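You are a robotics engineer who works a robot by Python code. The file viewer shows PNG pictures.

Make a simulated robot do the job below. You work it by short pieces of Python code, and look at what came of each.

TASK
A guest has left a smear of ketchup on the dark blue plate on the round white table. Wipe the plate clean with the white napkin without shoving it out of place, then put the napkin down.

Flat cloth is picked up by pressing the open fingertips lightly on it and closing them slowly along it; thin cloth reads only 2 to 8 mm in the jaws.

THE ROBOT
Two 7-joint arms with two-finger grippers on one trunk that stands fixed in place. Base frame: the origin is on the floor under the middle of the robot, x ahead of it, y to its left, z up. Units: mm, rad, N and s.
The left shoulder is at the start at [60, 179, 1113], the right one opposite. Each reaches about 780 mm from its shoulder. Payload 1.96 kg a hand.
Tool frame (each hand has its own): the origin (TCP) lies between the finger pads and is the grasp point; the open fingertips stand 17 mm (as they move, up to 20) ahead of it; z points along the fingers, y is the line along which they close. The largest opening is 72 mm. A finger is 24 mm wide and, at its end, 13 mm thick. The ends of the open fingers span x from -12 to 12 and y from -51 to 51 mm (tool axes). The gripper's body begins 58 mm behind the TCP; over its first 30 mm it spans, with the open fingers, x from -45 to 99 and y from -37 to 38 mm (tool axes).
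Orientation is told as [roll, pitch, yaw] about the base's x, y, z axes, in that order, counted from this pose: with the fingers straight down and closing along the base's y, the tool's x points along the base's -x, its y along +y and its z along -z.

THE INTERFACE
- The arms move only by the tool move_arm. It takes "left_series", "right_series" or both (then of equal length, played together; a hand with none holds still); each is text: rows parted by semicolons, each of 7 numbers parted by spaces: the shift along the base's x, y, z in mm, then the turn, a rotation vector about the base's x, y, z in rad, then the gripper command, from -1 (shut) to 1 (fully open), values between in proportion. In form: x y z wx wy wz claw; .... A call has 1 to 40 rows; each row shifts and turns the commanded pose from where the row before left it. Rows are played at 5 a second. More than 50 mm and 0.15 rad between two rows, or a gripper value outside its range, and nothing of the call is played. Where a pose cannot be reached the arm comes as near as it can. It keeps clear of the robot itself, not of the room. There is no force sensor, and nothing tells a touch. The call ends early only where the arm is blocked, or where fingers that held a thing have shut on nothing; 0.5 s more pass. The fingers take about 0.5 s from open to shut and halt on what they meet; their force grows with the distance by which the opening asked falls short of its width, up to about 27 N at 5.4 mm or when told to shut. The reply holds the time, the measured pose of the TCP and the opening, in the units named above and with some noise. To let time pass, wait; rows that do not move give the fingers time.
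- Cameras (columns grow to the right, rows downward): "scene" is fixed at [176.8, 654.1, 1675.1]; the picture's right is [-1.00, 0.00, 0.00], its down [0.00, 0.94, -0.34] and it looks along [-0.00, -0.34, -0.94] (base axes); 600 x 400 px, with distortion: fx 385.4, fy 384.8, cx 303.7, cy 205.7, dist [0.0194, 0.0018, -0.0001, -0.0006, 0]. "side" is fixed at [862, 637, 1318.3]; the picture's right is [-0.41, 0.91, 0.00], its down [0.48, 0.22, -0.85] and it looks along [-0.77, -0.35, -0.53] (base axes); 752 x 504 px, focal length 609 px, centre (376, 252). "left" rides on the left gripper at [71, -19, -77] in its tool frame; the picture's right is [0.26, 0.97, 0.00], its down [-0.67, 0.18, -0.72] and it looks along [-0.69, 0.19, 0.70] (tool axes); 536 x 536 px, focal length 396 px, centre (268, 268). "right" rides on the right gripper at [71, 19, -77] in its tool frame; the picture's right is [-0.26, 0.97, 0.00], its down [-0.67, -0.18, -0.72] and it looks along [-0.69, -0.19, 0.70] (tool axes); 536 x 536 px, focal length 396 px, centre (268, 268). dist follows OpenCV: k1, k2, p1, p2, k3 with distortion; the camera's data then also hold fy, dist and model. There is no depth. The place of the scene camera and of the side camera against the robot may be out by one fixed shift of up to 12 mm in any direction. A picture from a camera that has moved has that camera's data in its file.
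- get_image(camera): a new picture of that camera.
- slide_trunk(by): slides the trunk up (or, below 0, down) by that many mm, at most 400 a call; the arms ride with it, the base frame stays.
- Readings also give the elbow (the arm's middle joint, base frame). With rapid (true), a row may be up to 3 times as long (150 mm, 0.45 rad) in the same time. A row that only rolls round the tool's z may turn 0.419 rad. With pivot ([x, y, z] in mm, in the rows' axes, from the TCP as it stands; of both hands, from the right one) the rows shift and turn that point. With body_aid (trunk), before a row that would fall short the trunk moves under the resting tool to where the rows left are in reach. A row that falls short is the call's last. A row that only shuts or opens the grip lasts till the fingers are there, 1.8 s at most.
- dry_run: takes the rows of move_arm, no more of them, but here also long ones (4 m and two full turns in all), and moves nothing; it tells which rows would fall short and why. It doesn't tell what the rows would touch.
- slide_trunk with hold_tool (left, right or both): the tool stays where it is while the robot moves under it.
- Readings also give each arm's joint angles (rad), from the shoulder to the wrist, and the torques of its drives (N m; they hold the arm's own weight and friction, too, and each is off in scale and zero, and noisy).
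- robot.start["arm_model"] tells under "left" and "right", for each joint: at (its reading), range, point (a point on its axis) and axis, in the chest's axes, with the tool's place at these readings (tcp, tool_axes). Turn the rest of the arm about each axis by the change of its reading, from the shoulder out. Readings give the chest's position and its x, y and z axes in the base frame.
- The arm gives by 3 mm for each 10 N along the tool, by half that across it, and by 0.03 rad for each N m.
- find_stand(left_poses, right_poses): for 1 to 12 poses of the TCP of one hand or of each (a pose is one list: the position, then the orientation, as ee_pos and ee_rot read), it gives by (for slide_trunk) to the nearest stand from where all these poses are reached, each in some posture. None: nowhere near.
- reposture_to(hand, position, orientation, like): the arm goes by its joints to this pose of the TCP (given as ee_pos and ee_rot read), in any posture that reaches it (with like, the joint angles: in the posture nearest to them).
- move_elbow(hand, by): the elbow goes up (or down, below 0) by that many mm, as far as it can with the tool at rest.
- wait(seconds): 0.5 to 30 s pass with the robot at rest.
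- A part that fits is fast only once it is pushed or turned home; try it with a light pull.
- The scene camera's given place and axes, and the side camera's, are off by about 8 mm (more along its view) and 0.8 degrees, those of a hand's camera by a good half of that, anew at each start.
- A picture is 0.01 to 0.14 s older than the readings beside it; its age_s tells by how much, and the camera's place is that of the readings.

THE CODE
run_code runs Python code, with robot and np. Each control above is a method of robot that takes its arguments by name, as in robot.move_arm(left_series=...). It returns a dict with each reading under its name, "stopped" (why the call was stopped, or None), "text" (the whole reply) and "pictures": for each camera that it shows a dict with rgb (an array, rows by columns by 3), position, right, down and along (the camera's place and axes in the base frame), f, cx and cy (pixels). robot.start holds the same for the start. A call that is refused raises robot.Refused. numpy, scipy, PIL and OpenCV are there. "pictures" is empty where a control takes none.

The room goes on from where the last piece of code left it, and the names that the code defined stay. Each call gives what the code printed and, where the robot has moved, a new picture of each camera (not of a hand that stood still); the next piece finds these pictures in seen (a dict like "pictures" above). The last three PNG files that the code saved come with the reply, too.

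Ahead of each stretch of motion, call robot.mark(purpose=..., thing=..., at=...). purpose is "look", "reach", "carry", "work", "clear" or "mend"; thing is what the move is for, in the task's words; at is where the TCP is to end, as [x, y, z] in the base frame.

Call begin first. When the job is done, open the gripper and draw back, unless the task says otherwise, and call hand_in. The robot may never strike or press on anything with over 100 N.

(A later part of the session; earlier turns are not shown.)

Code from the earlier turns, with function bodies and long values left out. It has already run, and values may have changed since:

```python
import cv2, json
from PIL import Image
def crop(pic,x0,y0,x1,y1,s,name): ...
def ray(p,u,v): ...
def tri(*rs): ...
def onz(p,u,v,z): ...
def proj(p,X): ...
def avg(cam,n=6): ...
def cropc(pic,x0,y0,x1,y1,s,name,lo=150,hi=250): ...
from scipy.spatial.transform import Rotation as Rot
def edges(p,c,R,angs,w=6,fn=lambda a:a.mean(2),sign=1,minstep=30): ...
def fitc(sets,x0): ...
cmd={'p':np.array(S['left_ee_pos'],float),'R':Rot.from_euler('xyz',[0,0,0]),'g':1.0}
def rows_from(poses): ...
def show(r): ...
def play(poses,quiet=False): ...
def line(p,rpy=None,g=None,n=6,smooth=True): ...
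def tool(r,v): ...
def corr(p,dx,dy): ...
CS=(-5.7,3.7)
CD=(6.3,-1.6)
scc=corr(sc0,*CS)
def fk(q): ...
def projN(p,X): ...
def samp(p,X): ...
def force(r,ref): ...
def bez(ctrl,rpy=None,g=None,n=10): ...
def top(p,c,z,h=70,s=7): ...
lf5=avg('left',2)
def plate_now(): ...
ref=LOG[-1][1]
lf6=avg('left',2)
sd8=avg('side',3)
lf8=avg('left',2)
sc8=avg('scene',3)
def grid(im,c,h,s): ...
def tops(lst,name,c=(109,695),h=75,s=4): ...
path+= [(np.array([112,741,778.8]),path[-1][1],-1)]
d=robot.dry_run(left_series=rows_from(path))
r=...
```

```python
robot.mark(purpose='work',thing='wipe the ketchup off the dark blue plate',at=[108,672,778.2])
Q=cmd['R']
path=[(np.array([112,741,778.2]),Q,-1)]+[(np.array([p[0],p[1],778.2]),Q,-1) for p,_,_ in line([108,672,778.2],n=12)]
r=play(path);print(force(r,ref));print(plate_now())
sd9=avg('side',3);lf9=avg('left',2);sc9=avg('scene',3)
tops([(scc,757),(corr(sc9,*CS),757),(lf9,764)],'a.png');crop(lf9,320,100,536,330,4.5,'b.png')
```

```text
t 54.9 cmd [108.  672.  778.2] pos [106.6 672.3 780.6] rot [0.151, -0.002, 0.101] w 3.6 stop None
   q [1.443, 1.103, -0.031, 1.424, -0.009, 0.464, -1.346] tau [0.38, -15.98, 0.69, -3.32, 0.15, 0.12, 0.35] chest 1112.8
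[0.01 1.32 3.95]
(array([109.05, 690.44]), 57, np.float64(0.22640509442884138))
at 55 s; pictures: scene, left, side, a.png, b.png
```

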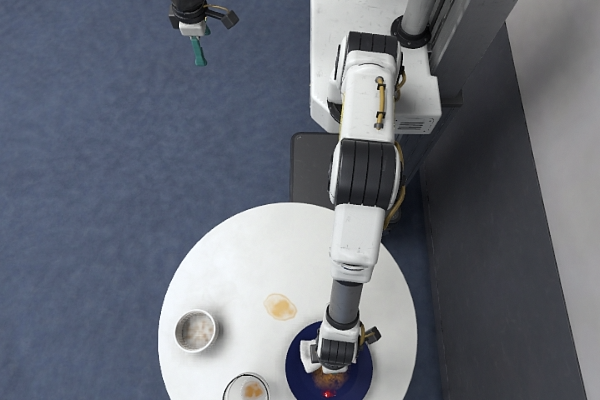

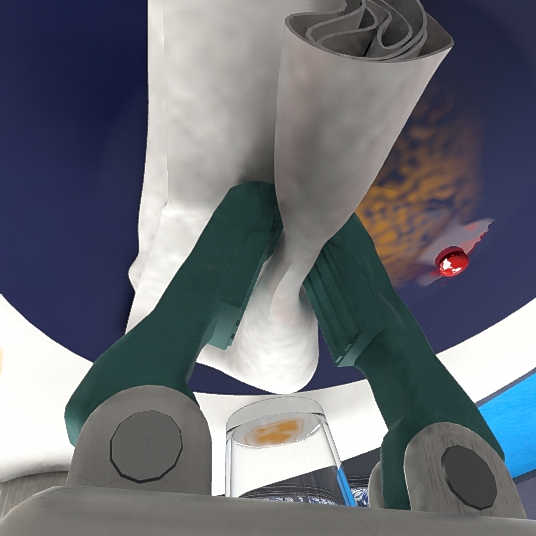

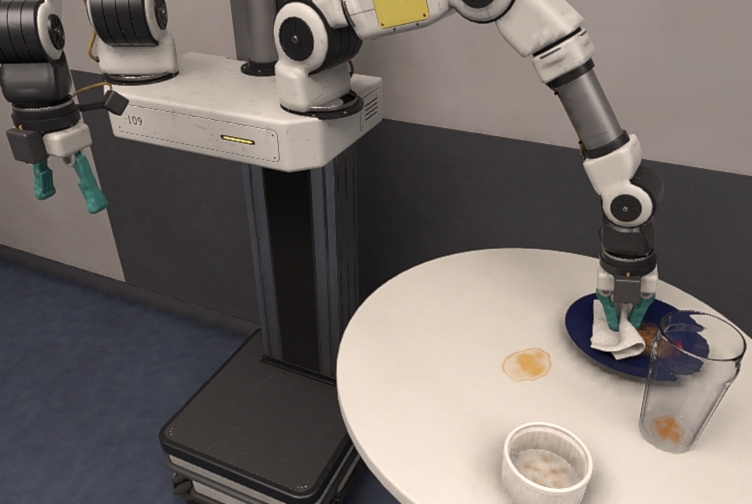

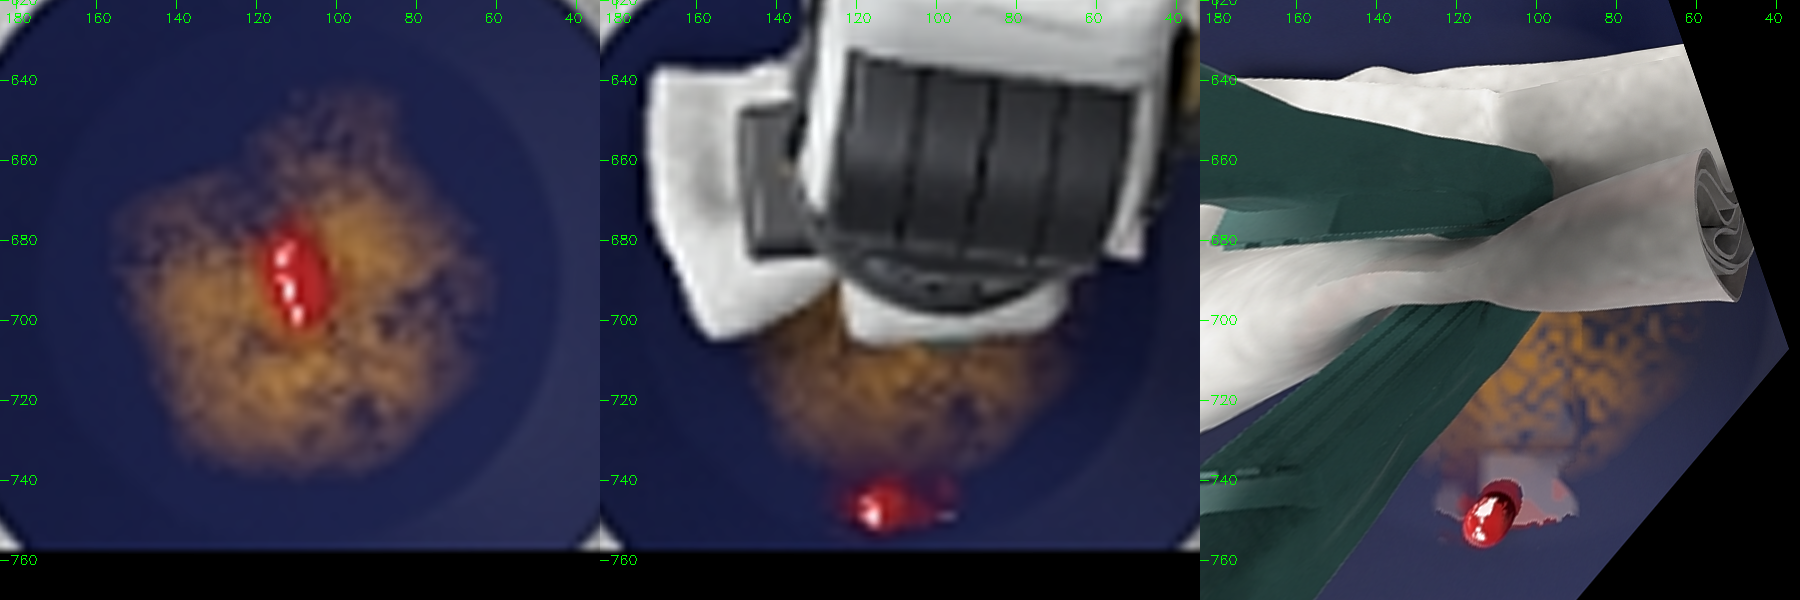

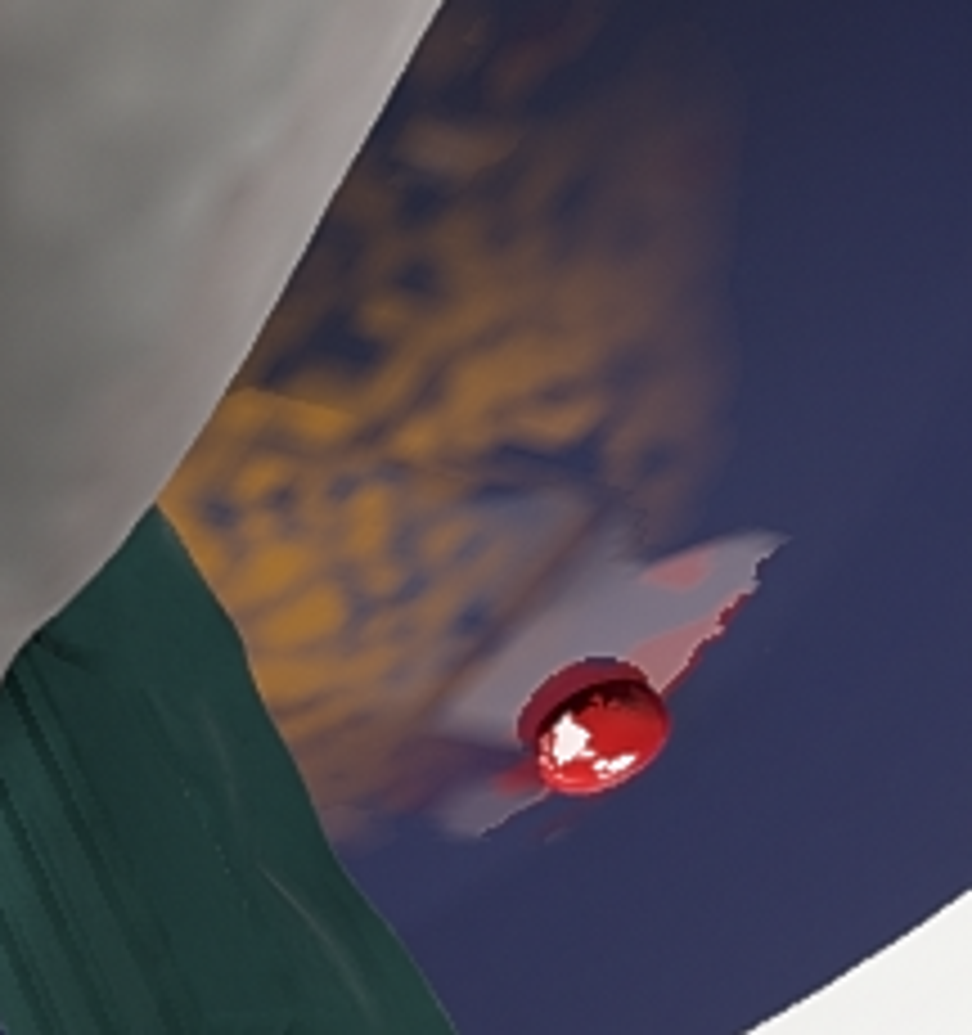

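```python
print(onz(lf5,373,198,765),onz(lf6,383,229,765))
path=bez([[108,680,812],[110,730,808],[110.5,759,812],[110.5,758,797]],rpy=[0.3,0,0.03],n=10)
Q=path[-1][1]
path=path[:-1]+[(np.array(p),Q,-1) for p in [[110.5,758,793],[110.5,757.7,788],[110.5,757.3,784],[110.5,757,781.5]]]
print(np.array([p[0] for p in path]))
d=robot.dry_run(left_series=rows_from(path));print(d['text'])
if d['text'].startswith('every'):
    robot.mark(purpose='work',thing='wipe the ketchup off the dark blue plate',at=[110.5,757,781])
    r=play(path);print(force(r,ref));print(plate_now())
    sd10=avg('side',2);lf10=avg('left',2);crop(sd10,550,250,720,400,7,'a.png');crop(lf10,0,0,220,330,3.5,'b.png')
```

```text
[100.89 714.34 765.  ] [103.18 715.99 765.  ]
[[108.01 672.79 780.98]
 [108.08 676.27 787.99]
 [108.31 684.42 796.11]
 [108.71 696.94 802.37]
 [109.18 711.73 806.09]
 [109.65 726.92 807.7 ]
 [110.06 740.95 807.47]
 [110.36 752.22 805.09]
 [110.49 757.72 799.86]
 [110.5  758.   793.  ]
 [110.5  757.7  788.  ]
 [110.5  757.3  784.  ]
 [110.5  757.   781.5 ]]
every row is in reach
t 58.3 cmd [110.5 757.  781.5] pos [109.6 753.5 783.2] rot [0.298, -0.004, 0.028] w 3.6 stop None
   q [1.468, 1.293, -0.016, 1.03, -0.038, 0.52, -1.408] tau [0.61, -18.08, 0.53, -5.73, 0.1, -0.24, 0.37] chest 1112.8
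[-0.01 -3.35  2.13]
(array([108.94, 690.35]), 62, np.float64(0.1572775920917593))
at 59 s; pictures: scene, left, side, a.png, b.png
```

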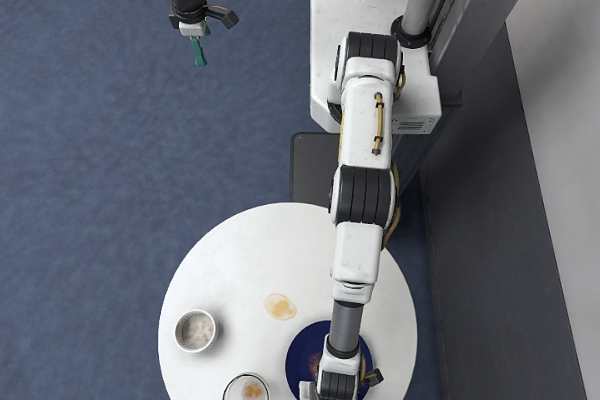

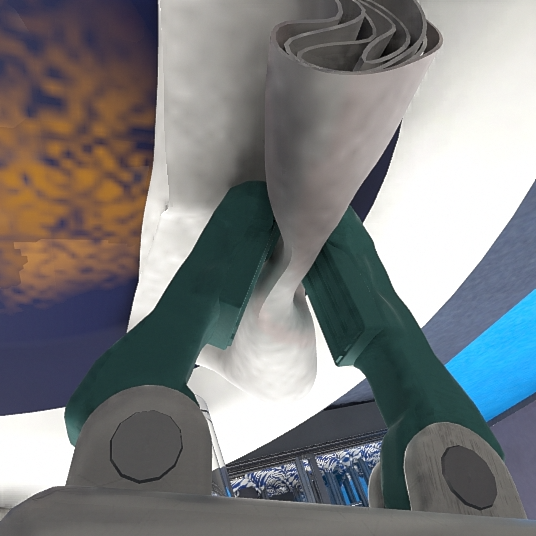

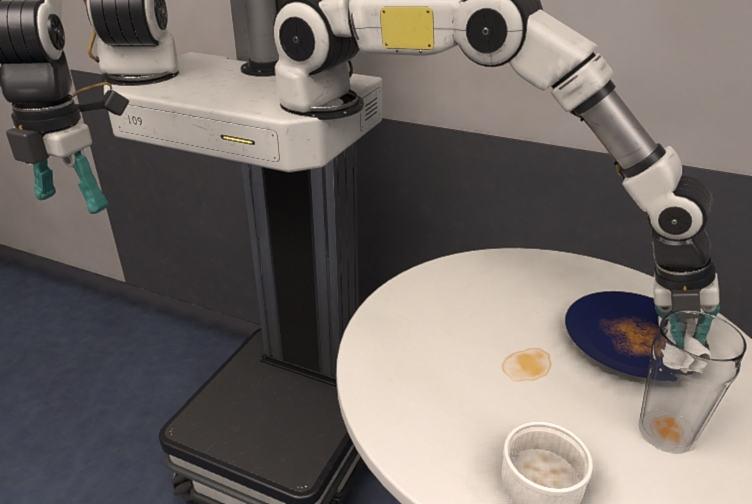

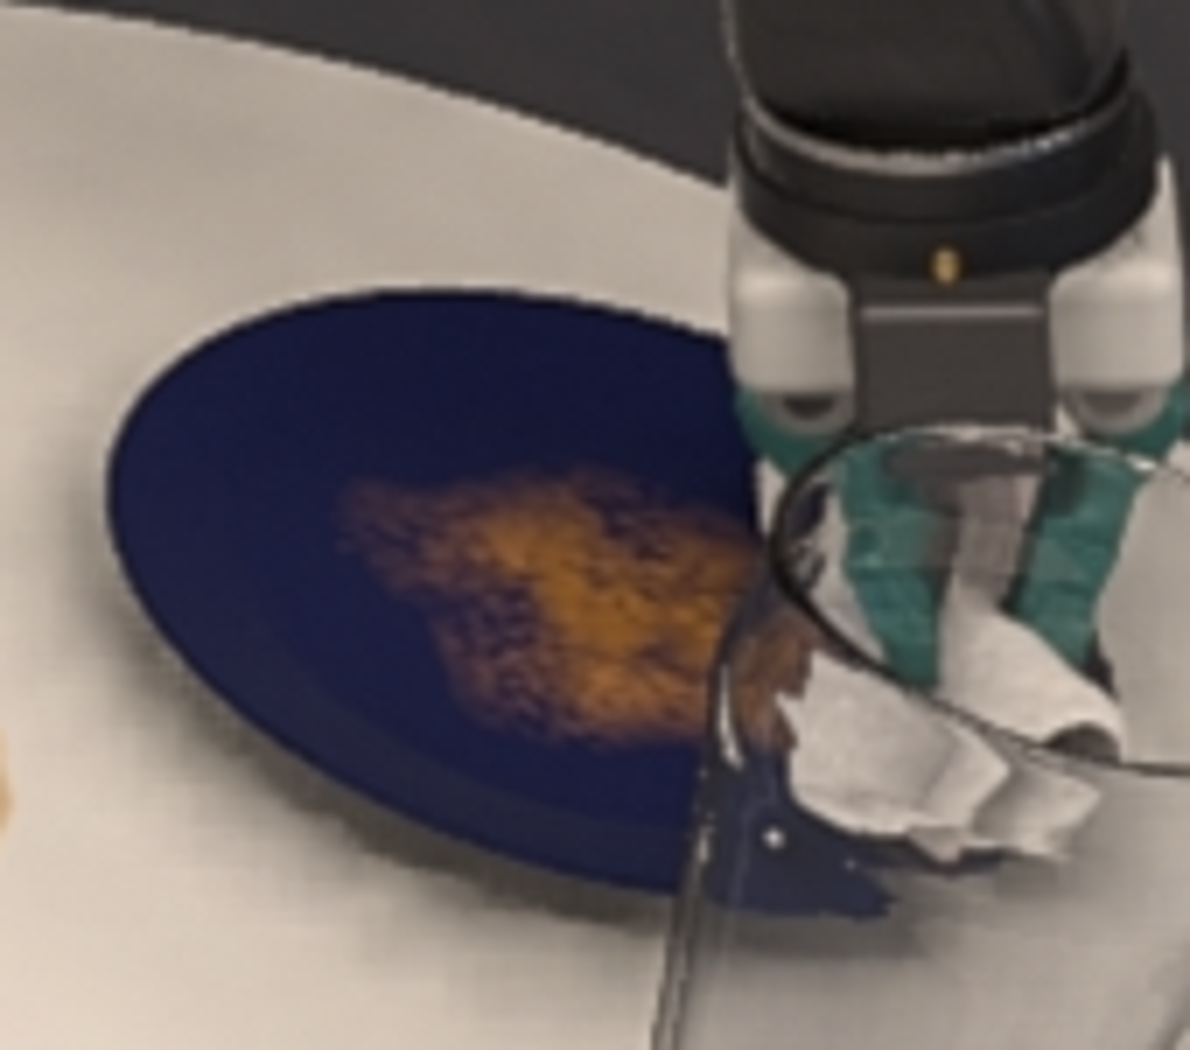

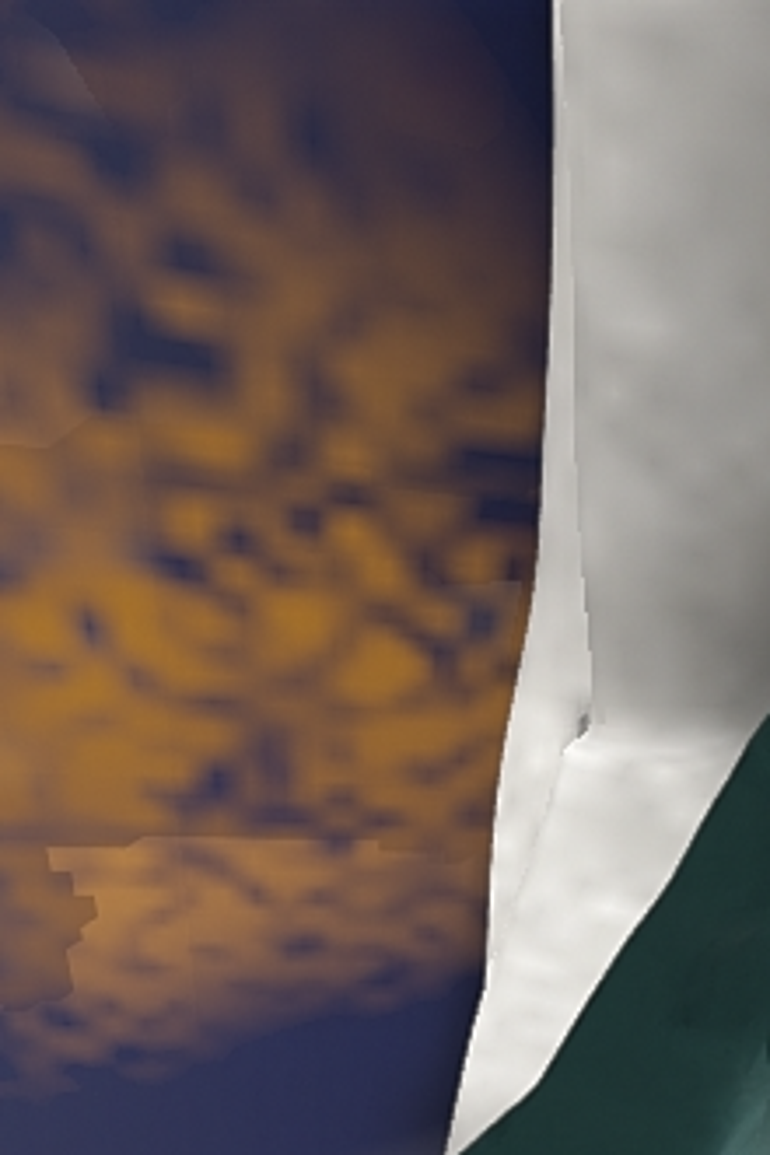

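```python
robot.mark(purpose='work',thing='wipe the ketchup off the dark blue plate',at=[110,680,778])
E=lambda a,y=0.03:Rot.from_euler('xyz',[a,0,y])
pts=[(110.5,758.5,780,.3),(110.5,758.5,779.4,.3),(110.5,756,779.2,.3),(110.5,752,779,.29),(110.5,748,778.8,.27),(110.5,743,778.7,.25),(110.5,737,778.5,.22),(110.5,730,778.4,.19),(110.5,722,778.2,.16),(110.5,713,778.1,.14),(110,704,778,.12),(110,695,778,.12),(110,687,778,.12),(110,682,778,.12),(110,680,778,.12)]
r=play([(np.array(p[:3]),E(p[3]),-1) for p in pts]);print(force(r,ref));print(plate_now())
sd11=avg('side',3);lf11=avg('left',2);sc11=avg('scene',3)
tops([(scc,757),(corr(sc11,*CS),757),(lf11,764)],'a.png');crop(lf11,320,100,536,330,4.5,'b.png')
```

```text
t 63.1 cmd [110. 680. 778.] pos [107.9 679.3 779.7] rot [0.118, 0.003, 0.025] w 3.6 stop None
   q [1.471, 1.14, 0.002, 1.34, -0.035, 0.543, -1.415] tau [0.44, -16.38, 0.7, -3.58, 0.16, 0.12, 0.35] chest 1112.8
[-0.01  1.25  3.09]
(array([108.64, 691.76]), 55, np.float64(0.2514293827606906))
at 63 s; pictures: scene, left, side, a.png, b.png
```

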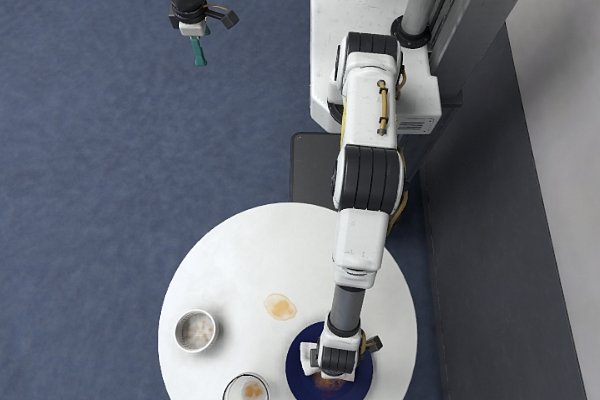

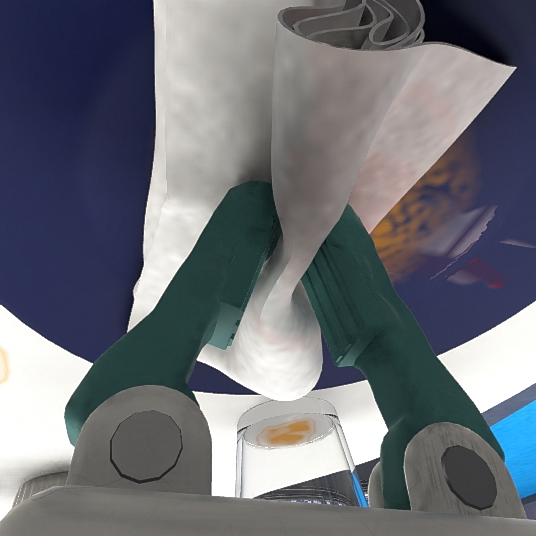

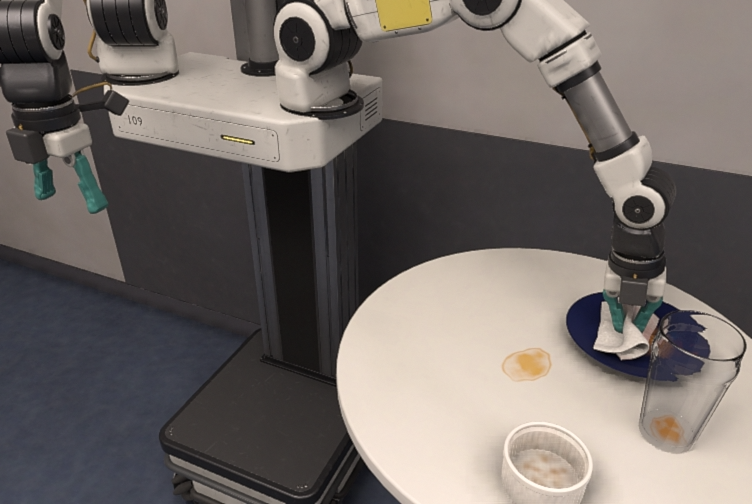

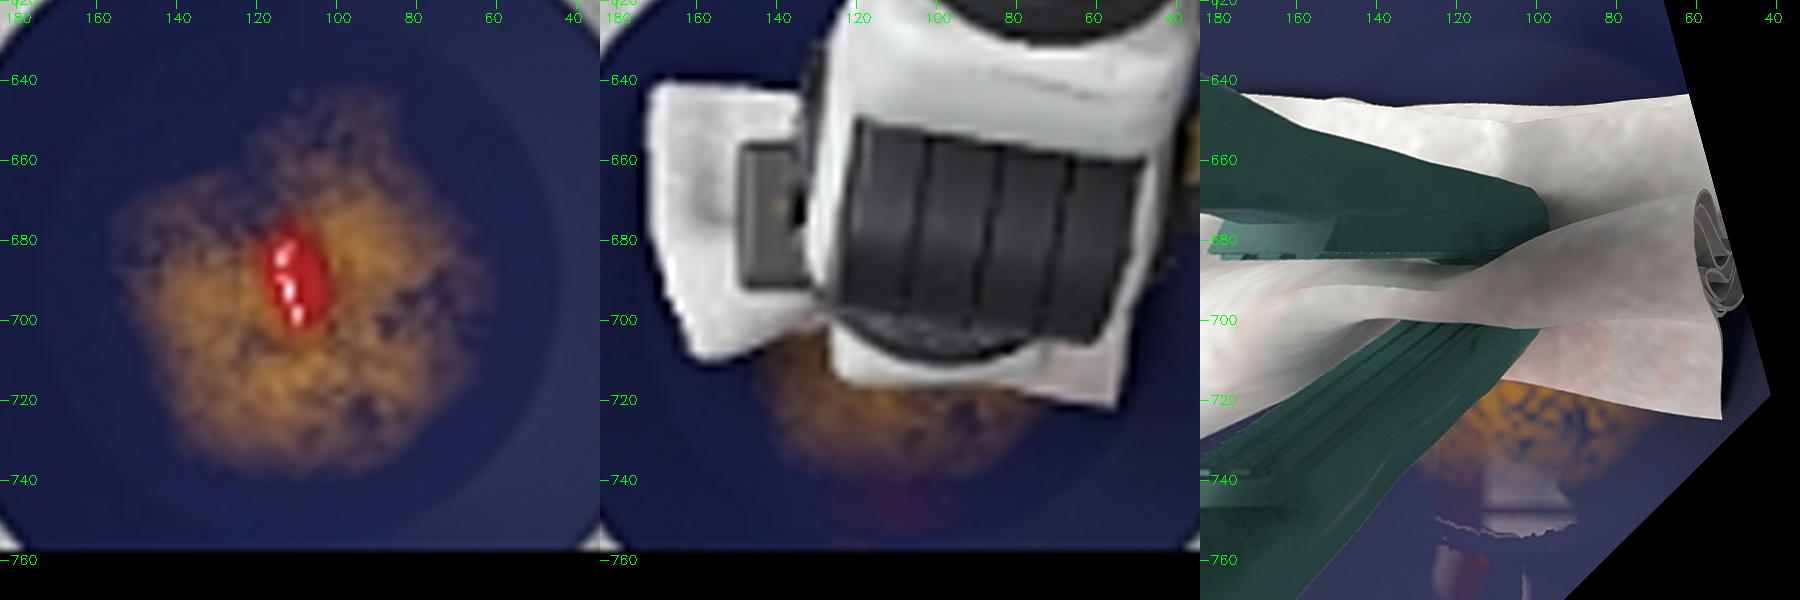

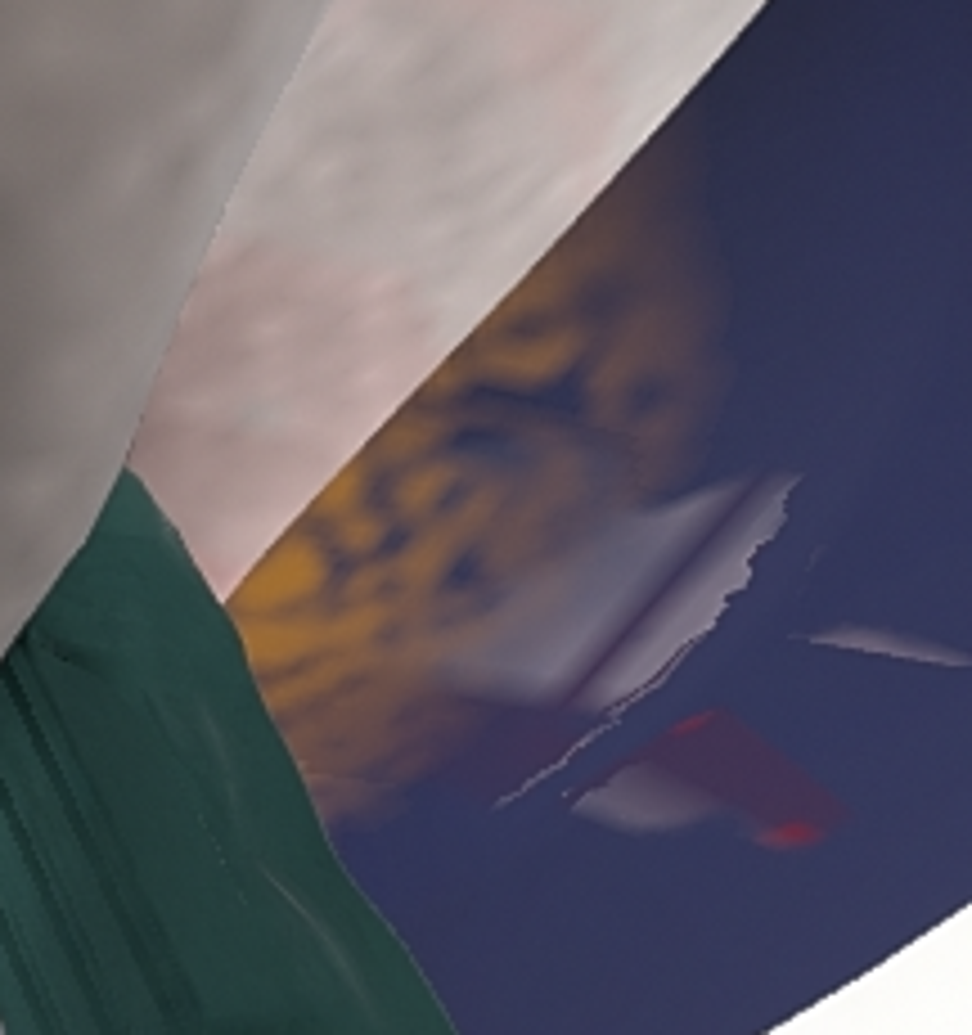

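```python
PC=np.array([108.7,691.3])
def zsurf(x,y,th):
    out=[]
    for sg,ex_ in ((-1,0),(1,-0.5)):
        yc=y+12.5*np.sin(th)+sg*8.5*np.cos(th)
        rr=max(np.hypot(x+dx-PC[0],yc-PC[1]) for dx in (-7,7))
        h=max(0,0.33*(rr-65)+0.5)
        out.append(764.6+ex_+h+12.5*np.cos(th)-sg*8.5*np.sin(th))
    return max(out)
def wp(x,y,up=0,yaw=0.03):
    th=float(np.interp(y,[705,735,760],[0.12,0.2,0.36]))
    return (np.array([x+1.5,y+1,zsurf(x,y,th)+up]),E(th,yaw),-1)
out=[wp(110,683,.5),wp(113,692,1),wp(116,705,1),wp(118,718,1),wp(119,731,1.5),wp(119,743,2.5),wp(119,753,3),wp(119,761,3),wp(119,766,2.5),wp(119,767,1)]
back=[wp(119,766,.3),wp(118.5,762,0),wp(118,756,0),wp(118,750,0),wp(117,743,0),wp(116,735,0),wp(115,725,0),wp(113,713,0),wp(111,701,0),wp(109,692,0),wp(108,688,0)]
print(np.array([p[0] for p in out+back]))
d=robot.dry_run(left_series=rows_from(out+back));print(d['text'])
if d['text'].startswith('every'):
    robot.mark(purpose='work',thing='wipe the ketchup off the dark blue plate',at=list(back[-1][0]))
    r=play(out);print(force(r,ref))
    sd12=robot.get_image(camera='side')['pictures']['side'];lf12=robot.get_image(camera='left')['pictures']['left']
    r=play(back);print(force(r,ref));print(plate_now())
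    lf13=avg('left',2);sc13=avg('scene',3)
    tops([(corr(sd12,*CD),757),(corr(sc13,*CS),757),(lf13,764)],'a.png');crop(lf13,320,100,536,330,4.5,'b.png');crop(lf12,0,0,536,536,1.5,'c.png')
```

```text
[[111.5  684.   778.53]
 [114.5  693.   779.03]
 [117.5  706.   779.03]
 [119.5  719.   779.26]
 [120.5  732.   779.98]
 [120.5  744.   781.32]
 [120.5  754.   782.12]
 [120.5  762.   783.91]
 [120.5  767.   785.01]
 [120.5  768.   783.83]
 [120.5  767.   782.81]
 [120.   763.   781.18]
 [119.5  757.   779.2 ]
 [119.5  751.   779.04]
 [118.5  744.   778.82]
 [117.5  736.   778.54]
 [116.5  726.   778.38]
 [114.5  714.   778.17]
 [112.5  702.   778.03]
 [110.5  693.   778.03]
 [109.5  689.   778.03]]
every row is in reach
t 65.7 cmd [120.5  768.   783.83] pos [119.4 765.6 785. ] rot [0.358, -0.001, 0.027] w 3.6 stop None
   q [1.44, 1.306, -0.031, 1.011, -0.051, 0.471, -1.374] tau [0.54, -18.52, 0.47, -5.41, 0.12, -0.34, 0.36] chest 1112.8
[ 0.05 -1.95  0.71]
t 68.6 cmd [109.5  689.   778.03] pos [107.2 687.6 780.7] rot [0.118, 0.005, 0.028] w 3.6 stop None
   q [1.475, 1.164, 0.005, 1.288, -0.042, 0.569, -1.412] tau [0.16, -16.21, 0.66, -3.89, 0.15, 0.16, 0.38] chest 1112.8
[-0.32  0.35  3.86]
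(array([108.99, 693.2 ]), 63, np.float64(0.25048827120089356))
at 69 s; pictures: scene, left, side, a.png, b.png, c.png
```

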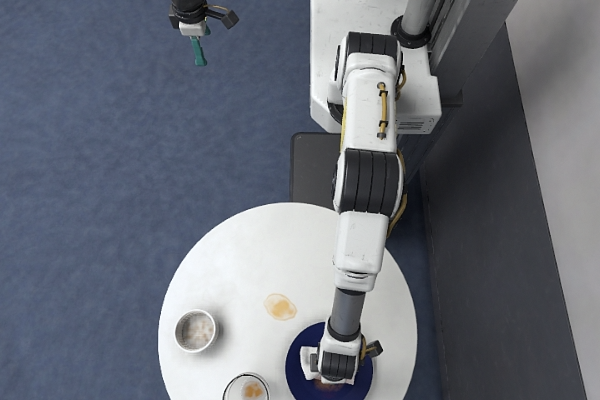

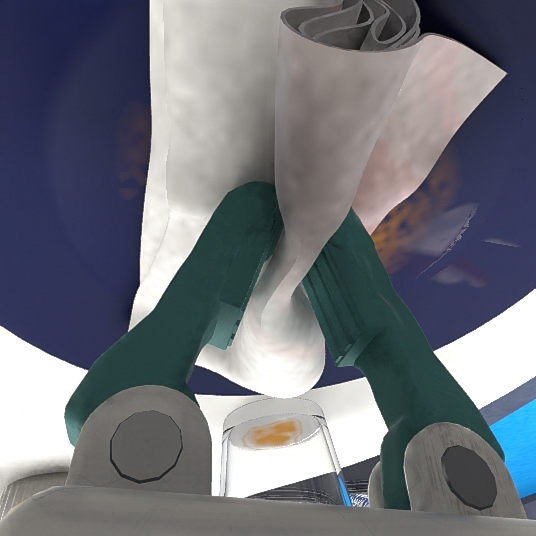

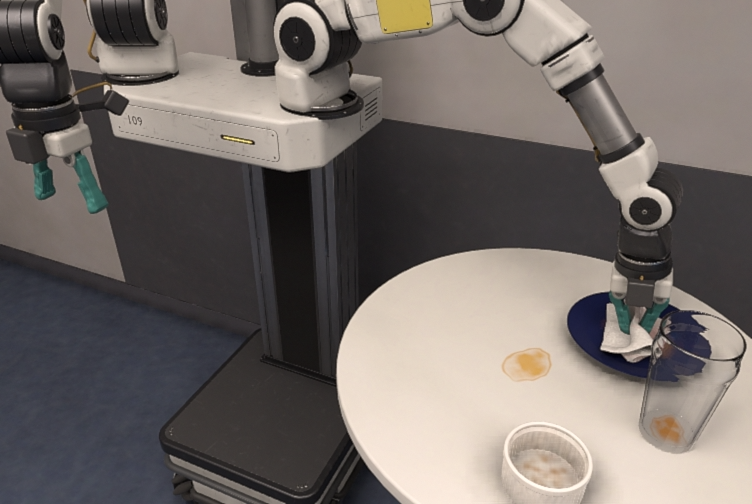

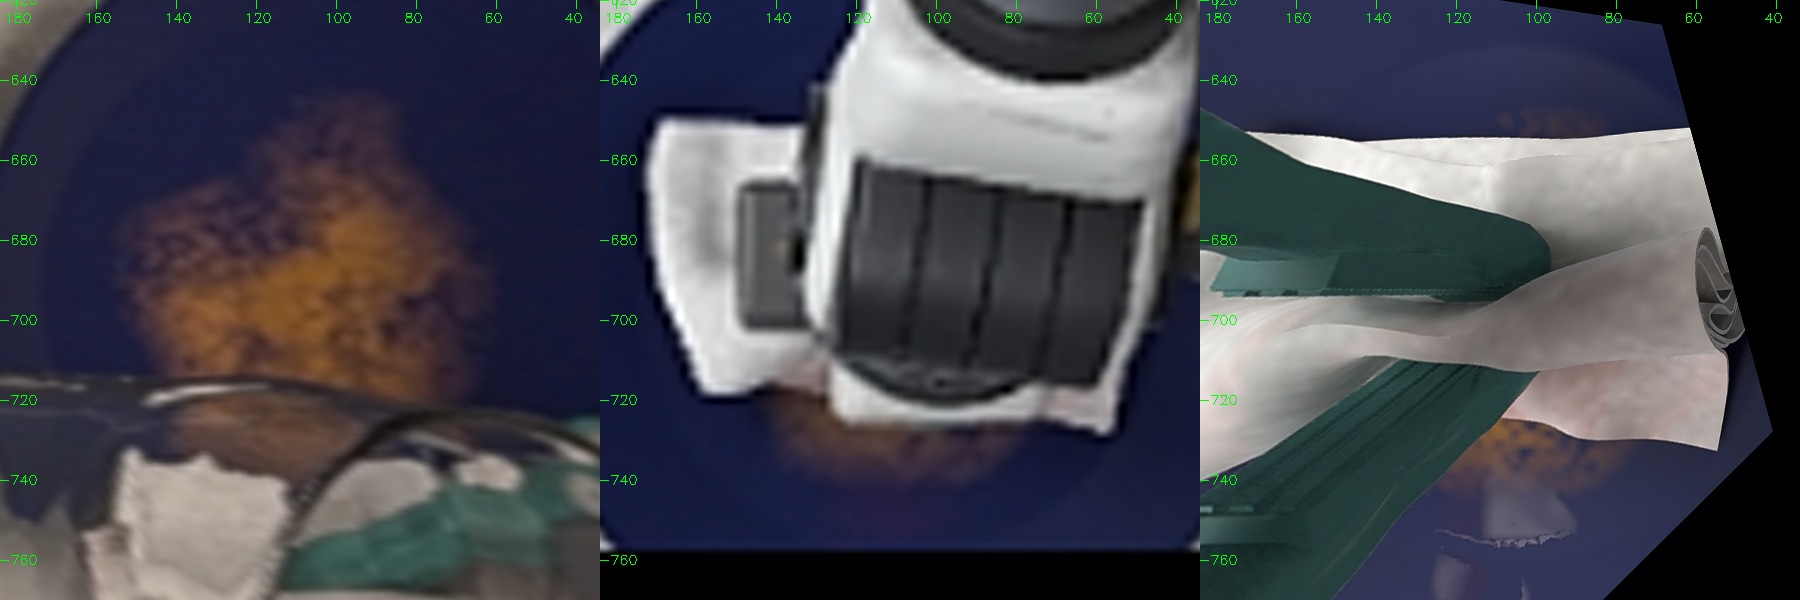

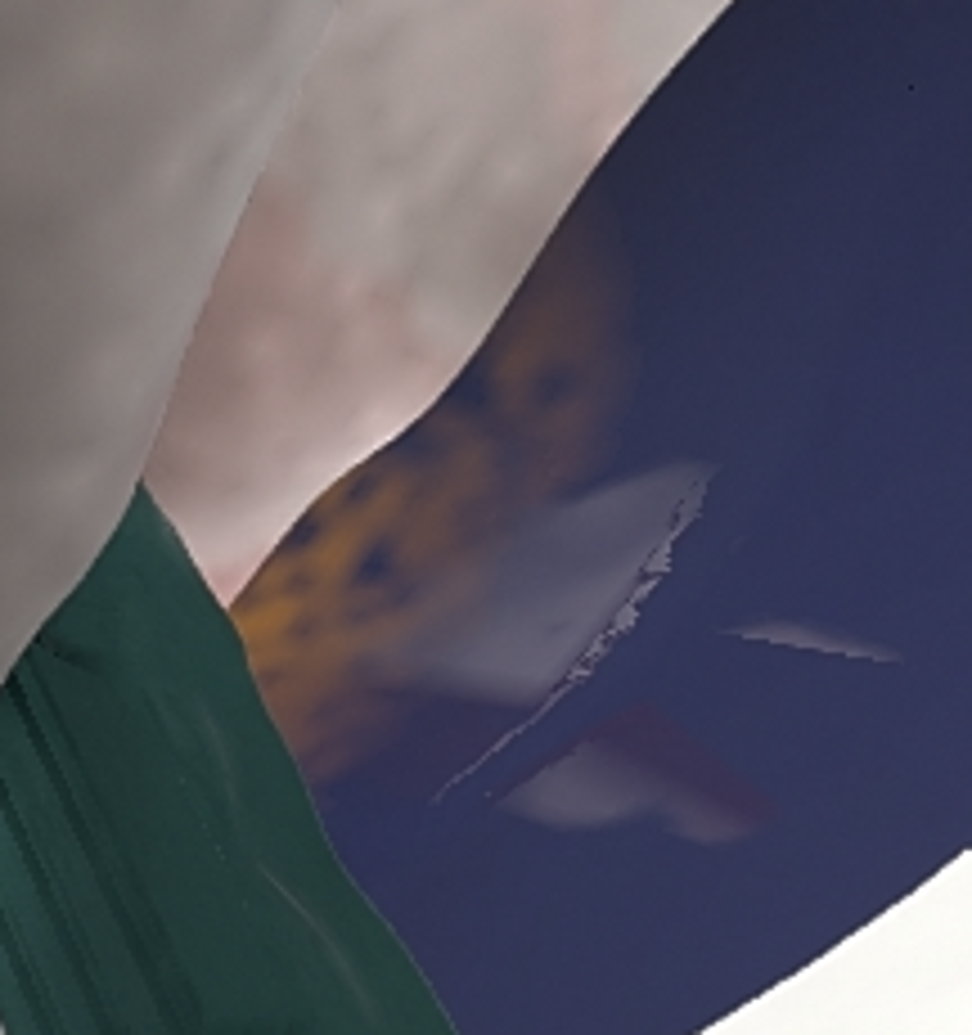

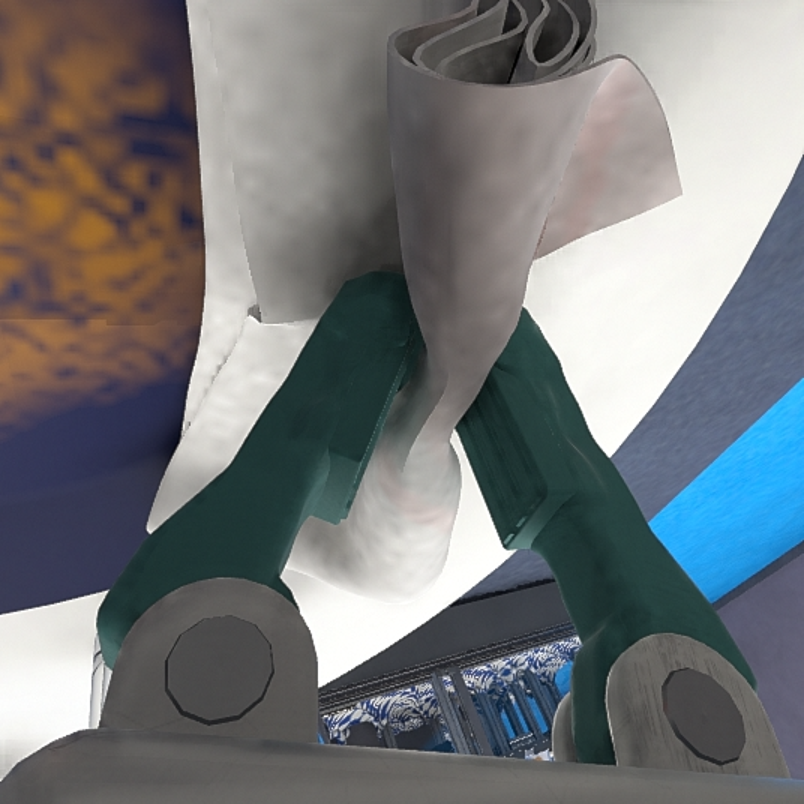

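```python
def loop(x,yend):
    y0=cmd['p'][1]-1;x0=cmd['p'][0]-1.5;d=PC[1]-691.3
    ys=[y for y in (693,705,718,731) if y>y0+2]
    out=[wp(x0+(x-x0)*(i+1)/(len(ys)+1),y,1) for i,y in enumerate(ys)]
    out+=[wp(x,742+d,2.5),wp(x,752+d,4),wp(x,760+d,4),wp(x,765+d,3),wp(x,766+d,1.3)]
    back=[wp(x,764+d,.7),wp(x,760+d,.7),wp(x,755+d,.9),wp(x,750+d,.3),wp(x,744+d,-.2),wp(x,737,-.3)]
    back+=[wp(x,y,-.3) for y in np.linspace(729,yend,max(2,int((729-yend)/9)+1))]
    return out+back
for x,ye in [(103,718),(116,690)]:
    PC=plate_now()[0]-np.array([0,.5])
    path=loop(x,ye)
    robot.mark(purpose='work',thing='wipe the ketchup off the dark blue plate',at=list(path[-1][0]))
    r=play(path);pn=plate_now();print(force(r,ref),pn)
    if r['stopped'] or np.linalg.norm(pn[0]-[109.1,690.6])>6: break
lf14=avg('left',2);sc14=avg('scene',3)
tops([(scc,757),(corr(sc14,*CS),757),(lf14,764)],'a.png');crop(lf14,320,100,536,330,4.5,'b.png')
```

```text
t 72.4 cmd [104.5  719.   777.96] pos [102.  717.6 779.6] rot [0.155, 0.001, 0.028] w 3.6 stop None
   q [1.492, 1.243, 0.01, 1.124, -0.047, 0.62, -1.426] tau [0.72, -16.48, 0.94, -4.72, 0.16, 0.14, 0.31] chest 1112.8
[-0.15 -1.61  4.13] (array([108.67, 694.61]), 66, np.float64(0.18913037799110555))
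t 77.1 cmd [117.5  691.   777.73] pos [114.8 688.8 780.9] rot [0.122, 0.005, 0.027] w 3.6 stop None
   q [1.464, 1.169, 0.009, 1.279, -0.051, 0.571, -1.393] tau [0.68, -15.39, 0.92, -4.18, 0.15, 0.21, 0.33] chest 1112.8
[-0.24 -1.41  6.39] (array([108.62, 694.56]), 57, np.float64(0.28188014019042384))
at 77 s; pictures: scene, left, side, a.png, b.png
```

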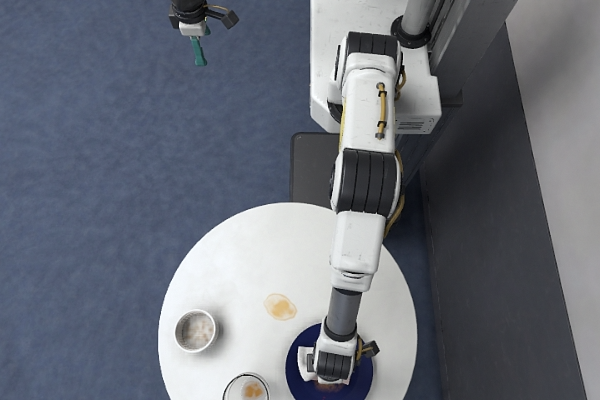

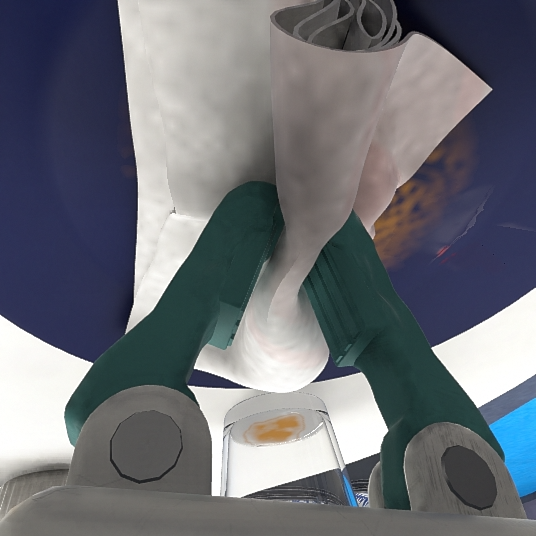

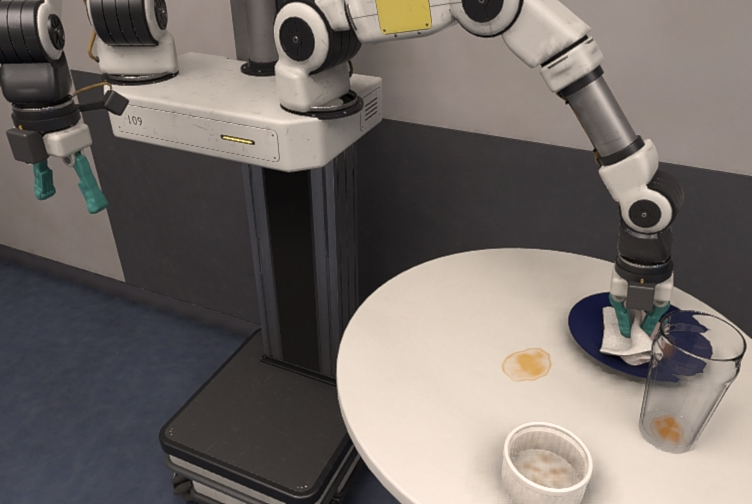

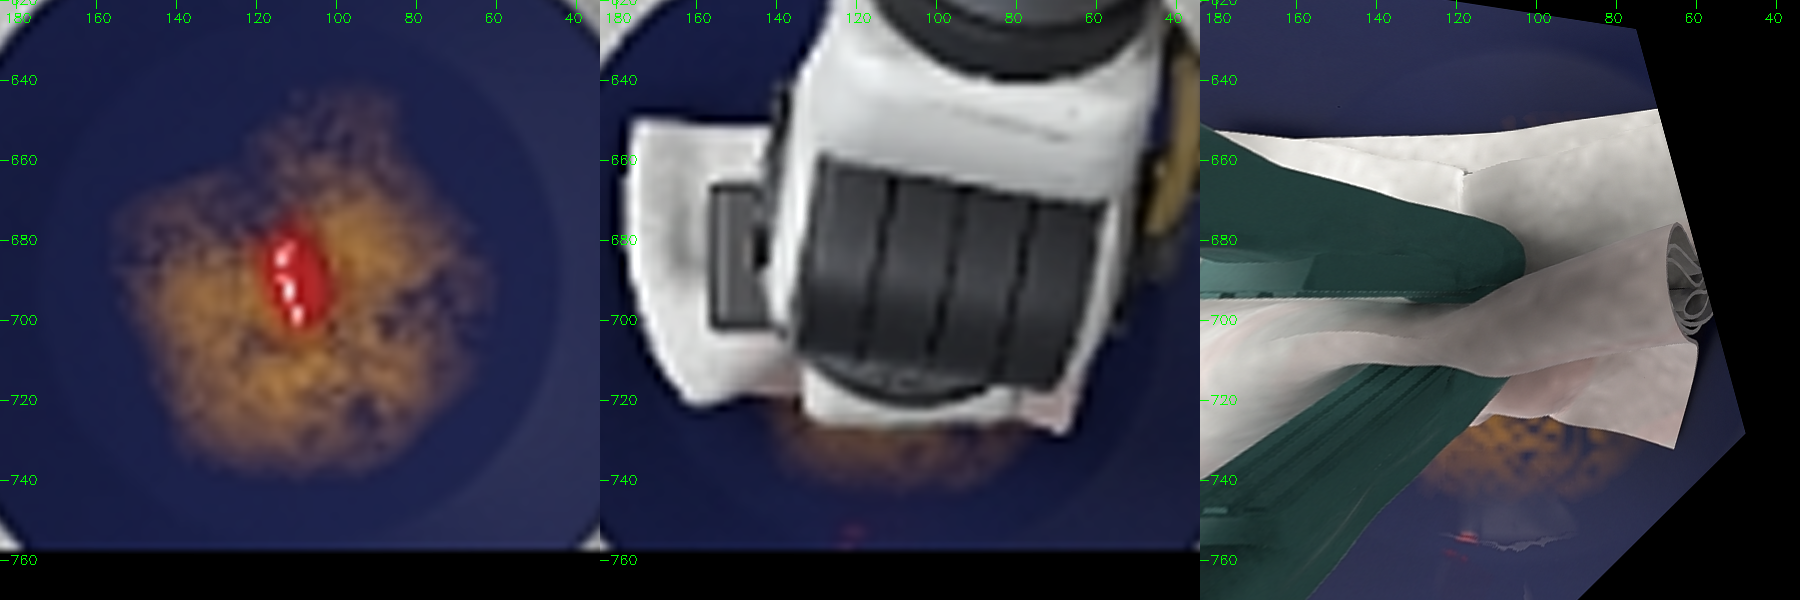

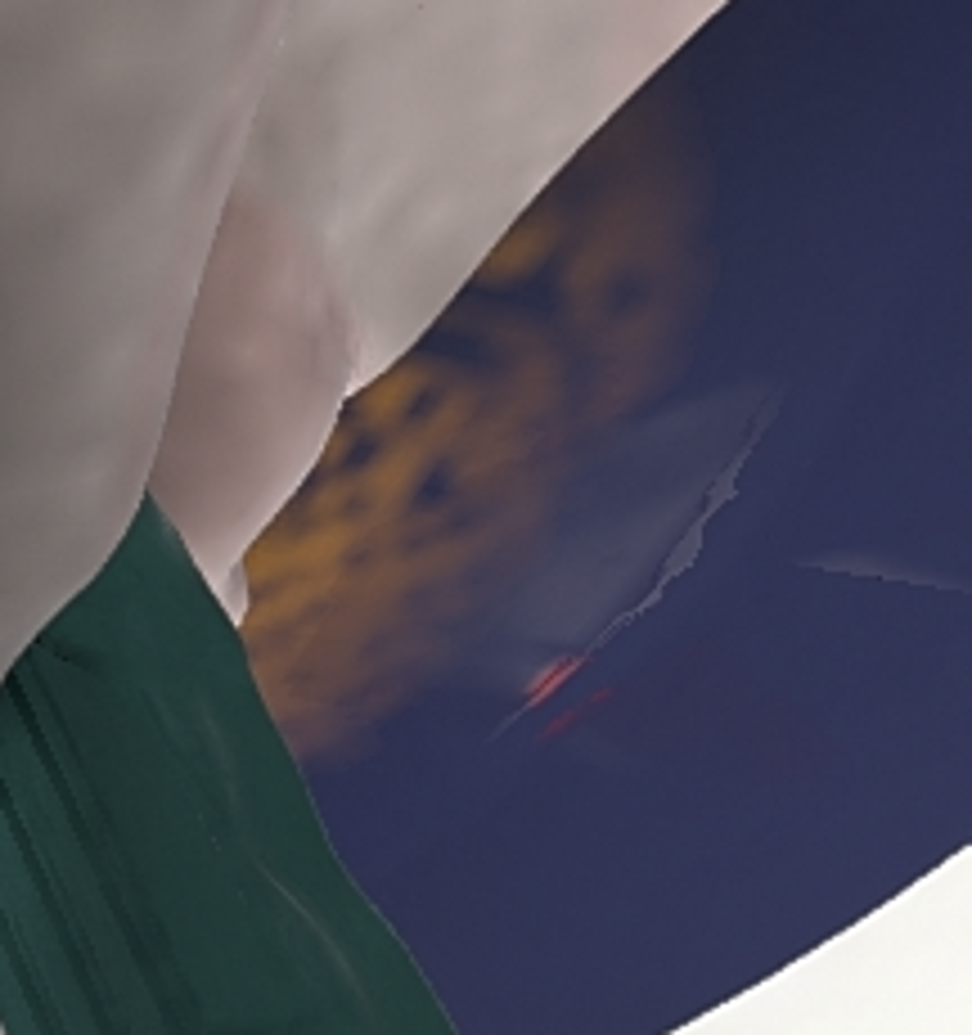

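```python
PC=plate_now()[0]-np.array([0,.5])
path=loop(122,718)[:-2]
n=24
for i in range(n+1):
    a=np.radians(68)-i/n*np.radians(520);R_=float(np.interp(i/n,[0,.68,1],[37,34,22]))
    path.append(wp(PC[0]+R_*np.cos(a),PC[1]+R_*np.sin(a),0))
print(len(path),np.array([p[0] for p in path])[[0,5,10,13,14,15,-1]])
robot.mark(purpose='work',thing='wipe the ketchup off the dark blue plate',at=list(path[-1][0]))
r=play(path[:22]);pn=plate_now();print(force(r,ref),pn)
lf15=robot.get_image(camera='left')['pictures']['left']
if not r['stopped'] and np.linalg.norm(pn[0]-[109.1,690.6])<6.5:
    r=play(path[22:]);pn=plate_now();print(force(r,ref),pn)
lf16=avg('left',2);sc16=avg('scene',3)
tops([(lf15,764),(corr(sc16,*CS),757),(lf16,764)],'a.png');crop(lf16,320,100,536,330,4.5,'b.png')
```

```text
40 [[118.7  694.   779.03]
 [123.5  755.77 783.17]
 [123.5  763.77 781.57]
 [123.5  747.77 778.74]
 [123.5  738.   778.31]
 [123.99 729.37 778.43]
 [109.36 673.08 778.03]]
t 82.0 cmd [126.98 663.37 778.03] pos [126.5 661.5 780.1] rot [0.121, -0.001, 0.029] w 3.6 stop None
   q [1.436, 1.101, 0.01, 1.431, -0.056, 0.49, -1.356] tau [0.63, -14.24, 0.21, -2.51, 0.08, 0.18, 0.39] chest 1113.1
[0.7  1.22 7.57] (array([108.83, 694.7 ]), 45, np.float64(0.2105419547792593))
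t 86.6 cmd [109.36 673.08 778.03] pos [107.6 671.2 779.3] rot [0.119, -0.002, 0.028] w 3.6 stop None
   q [1.466, 1.119, -0.003, 1.391, -0.019, 0.511, -1.424] tau [1.2, -15.82, 0.4, -4.37, 0.03, -0.01, 0.3] chest 1113.1
[ 0.74 -1.83  6.09] (array([108.8 , 694.94]), 59, np.float64(0.21018351997723528))
at 87 s; pictures: scene, left, side, a.png, b.png
```

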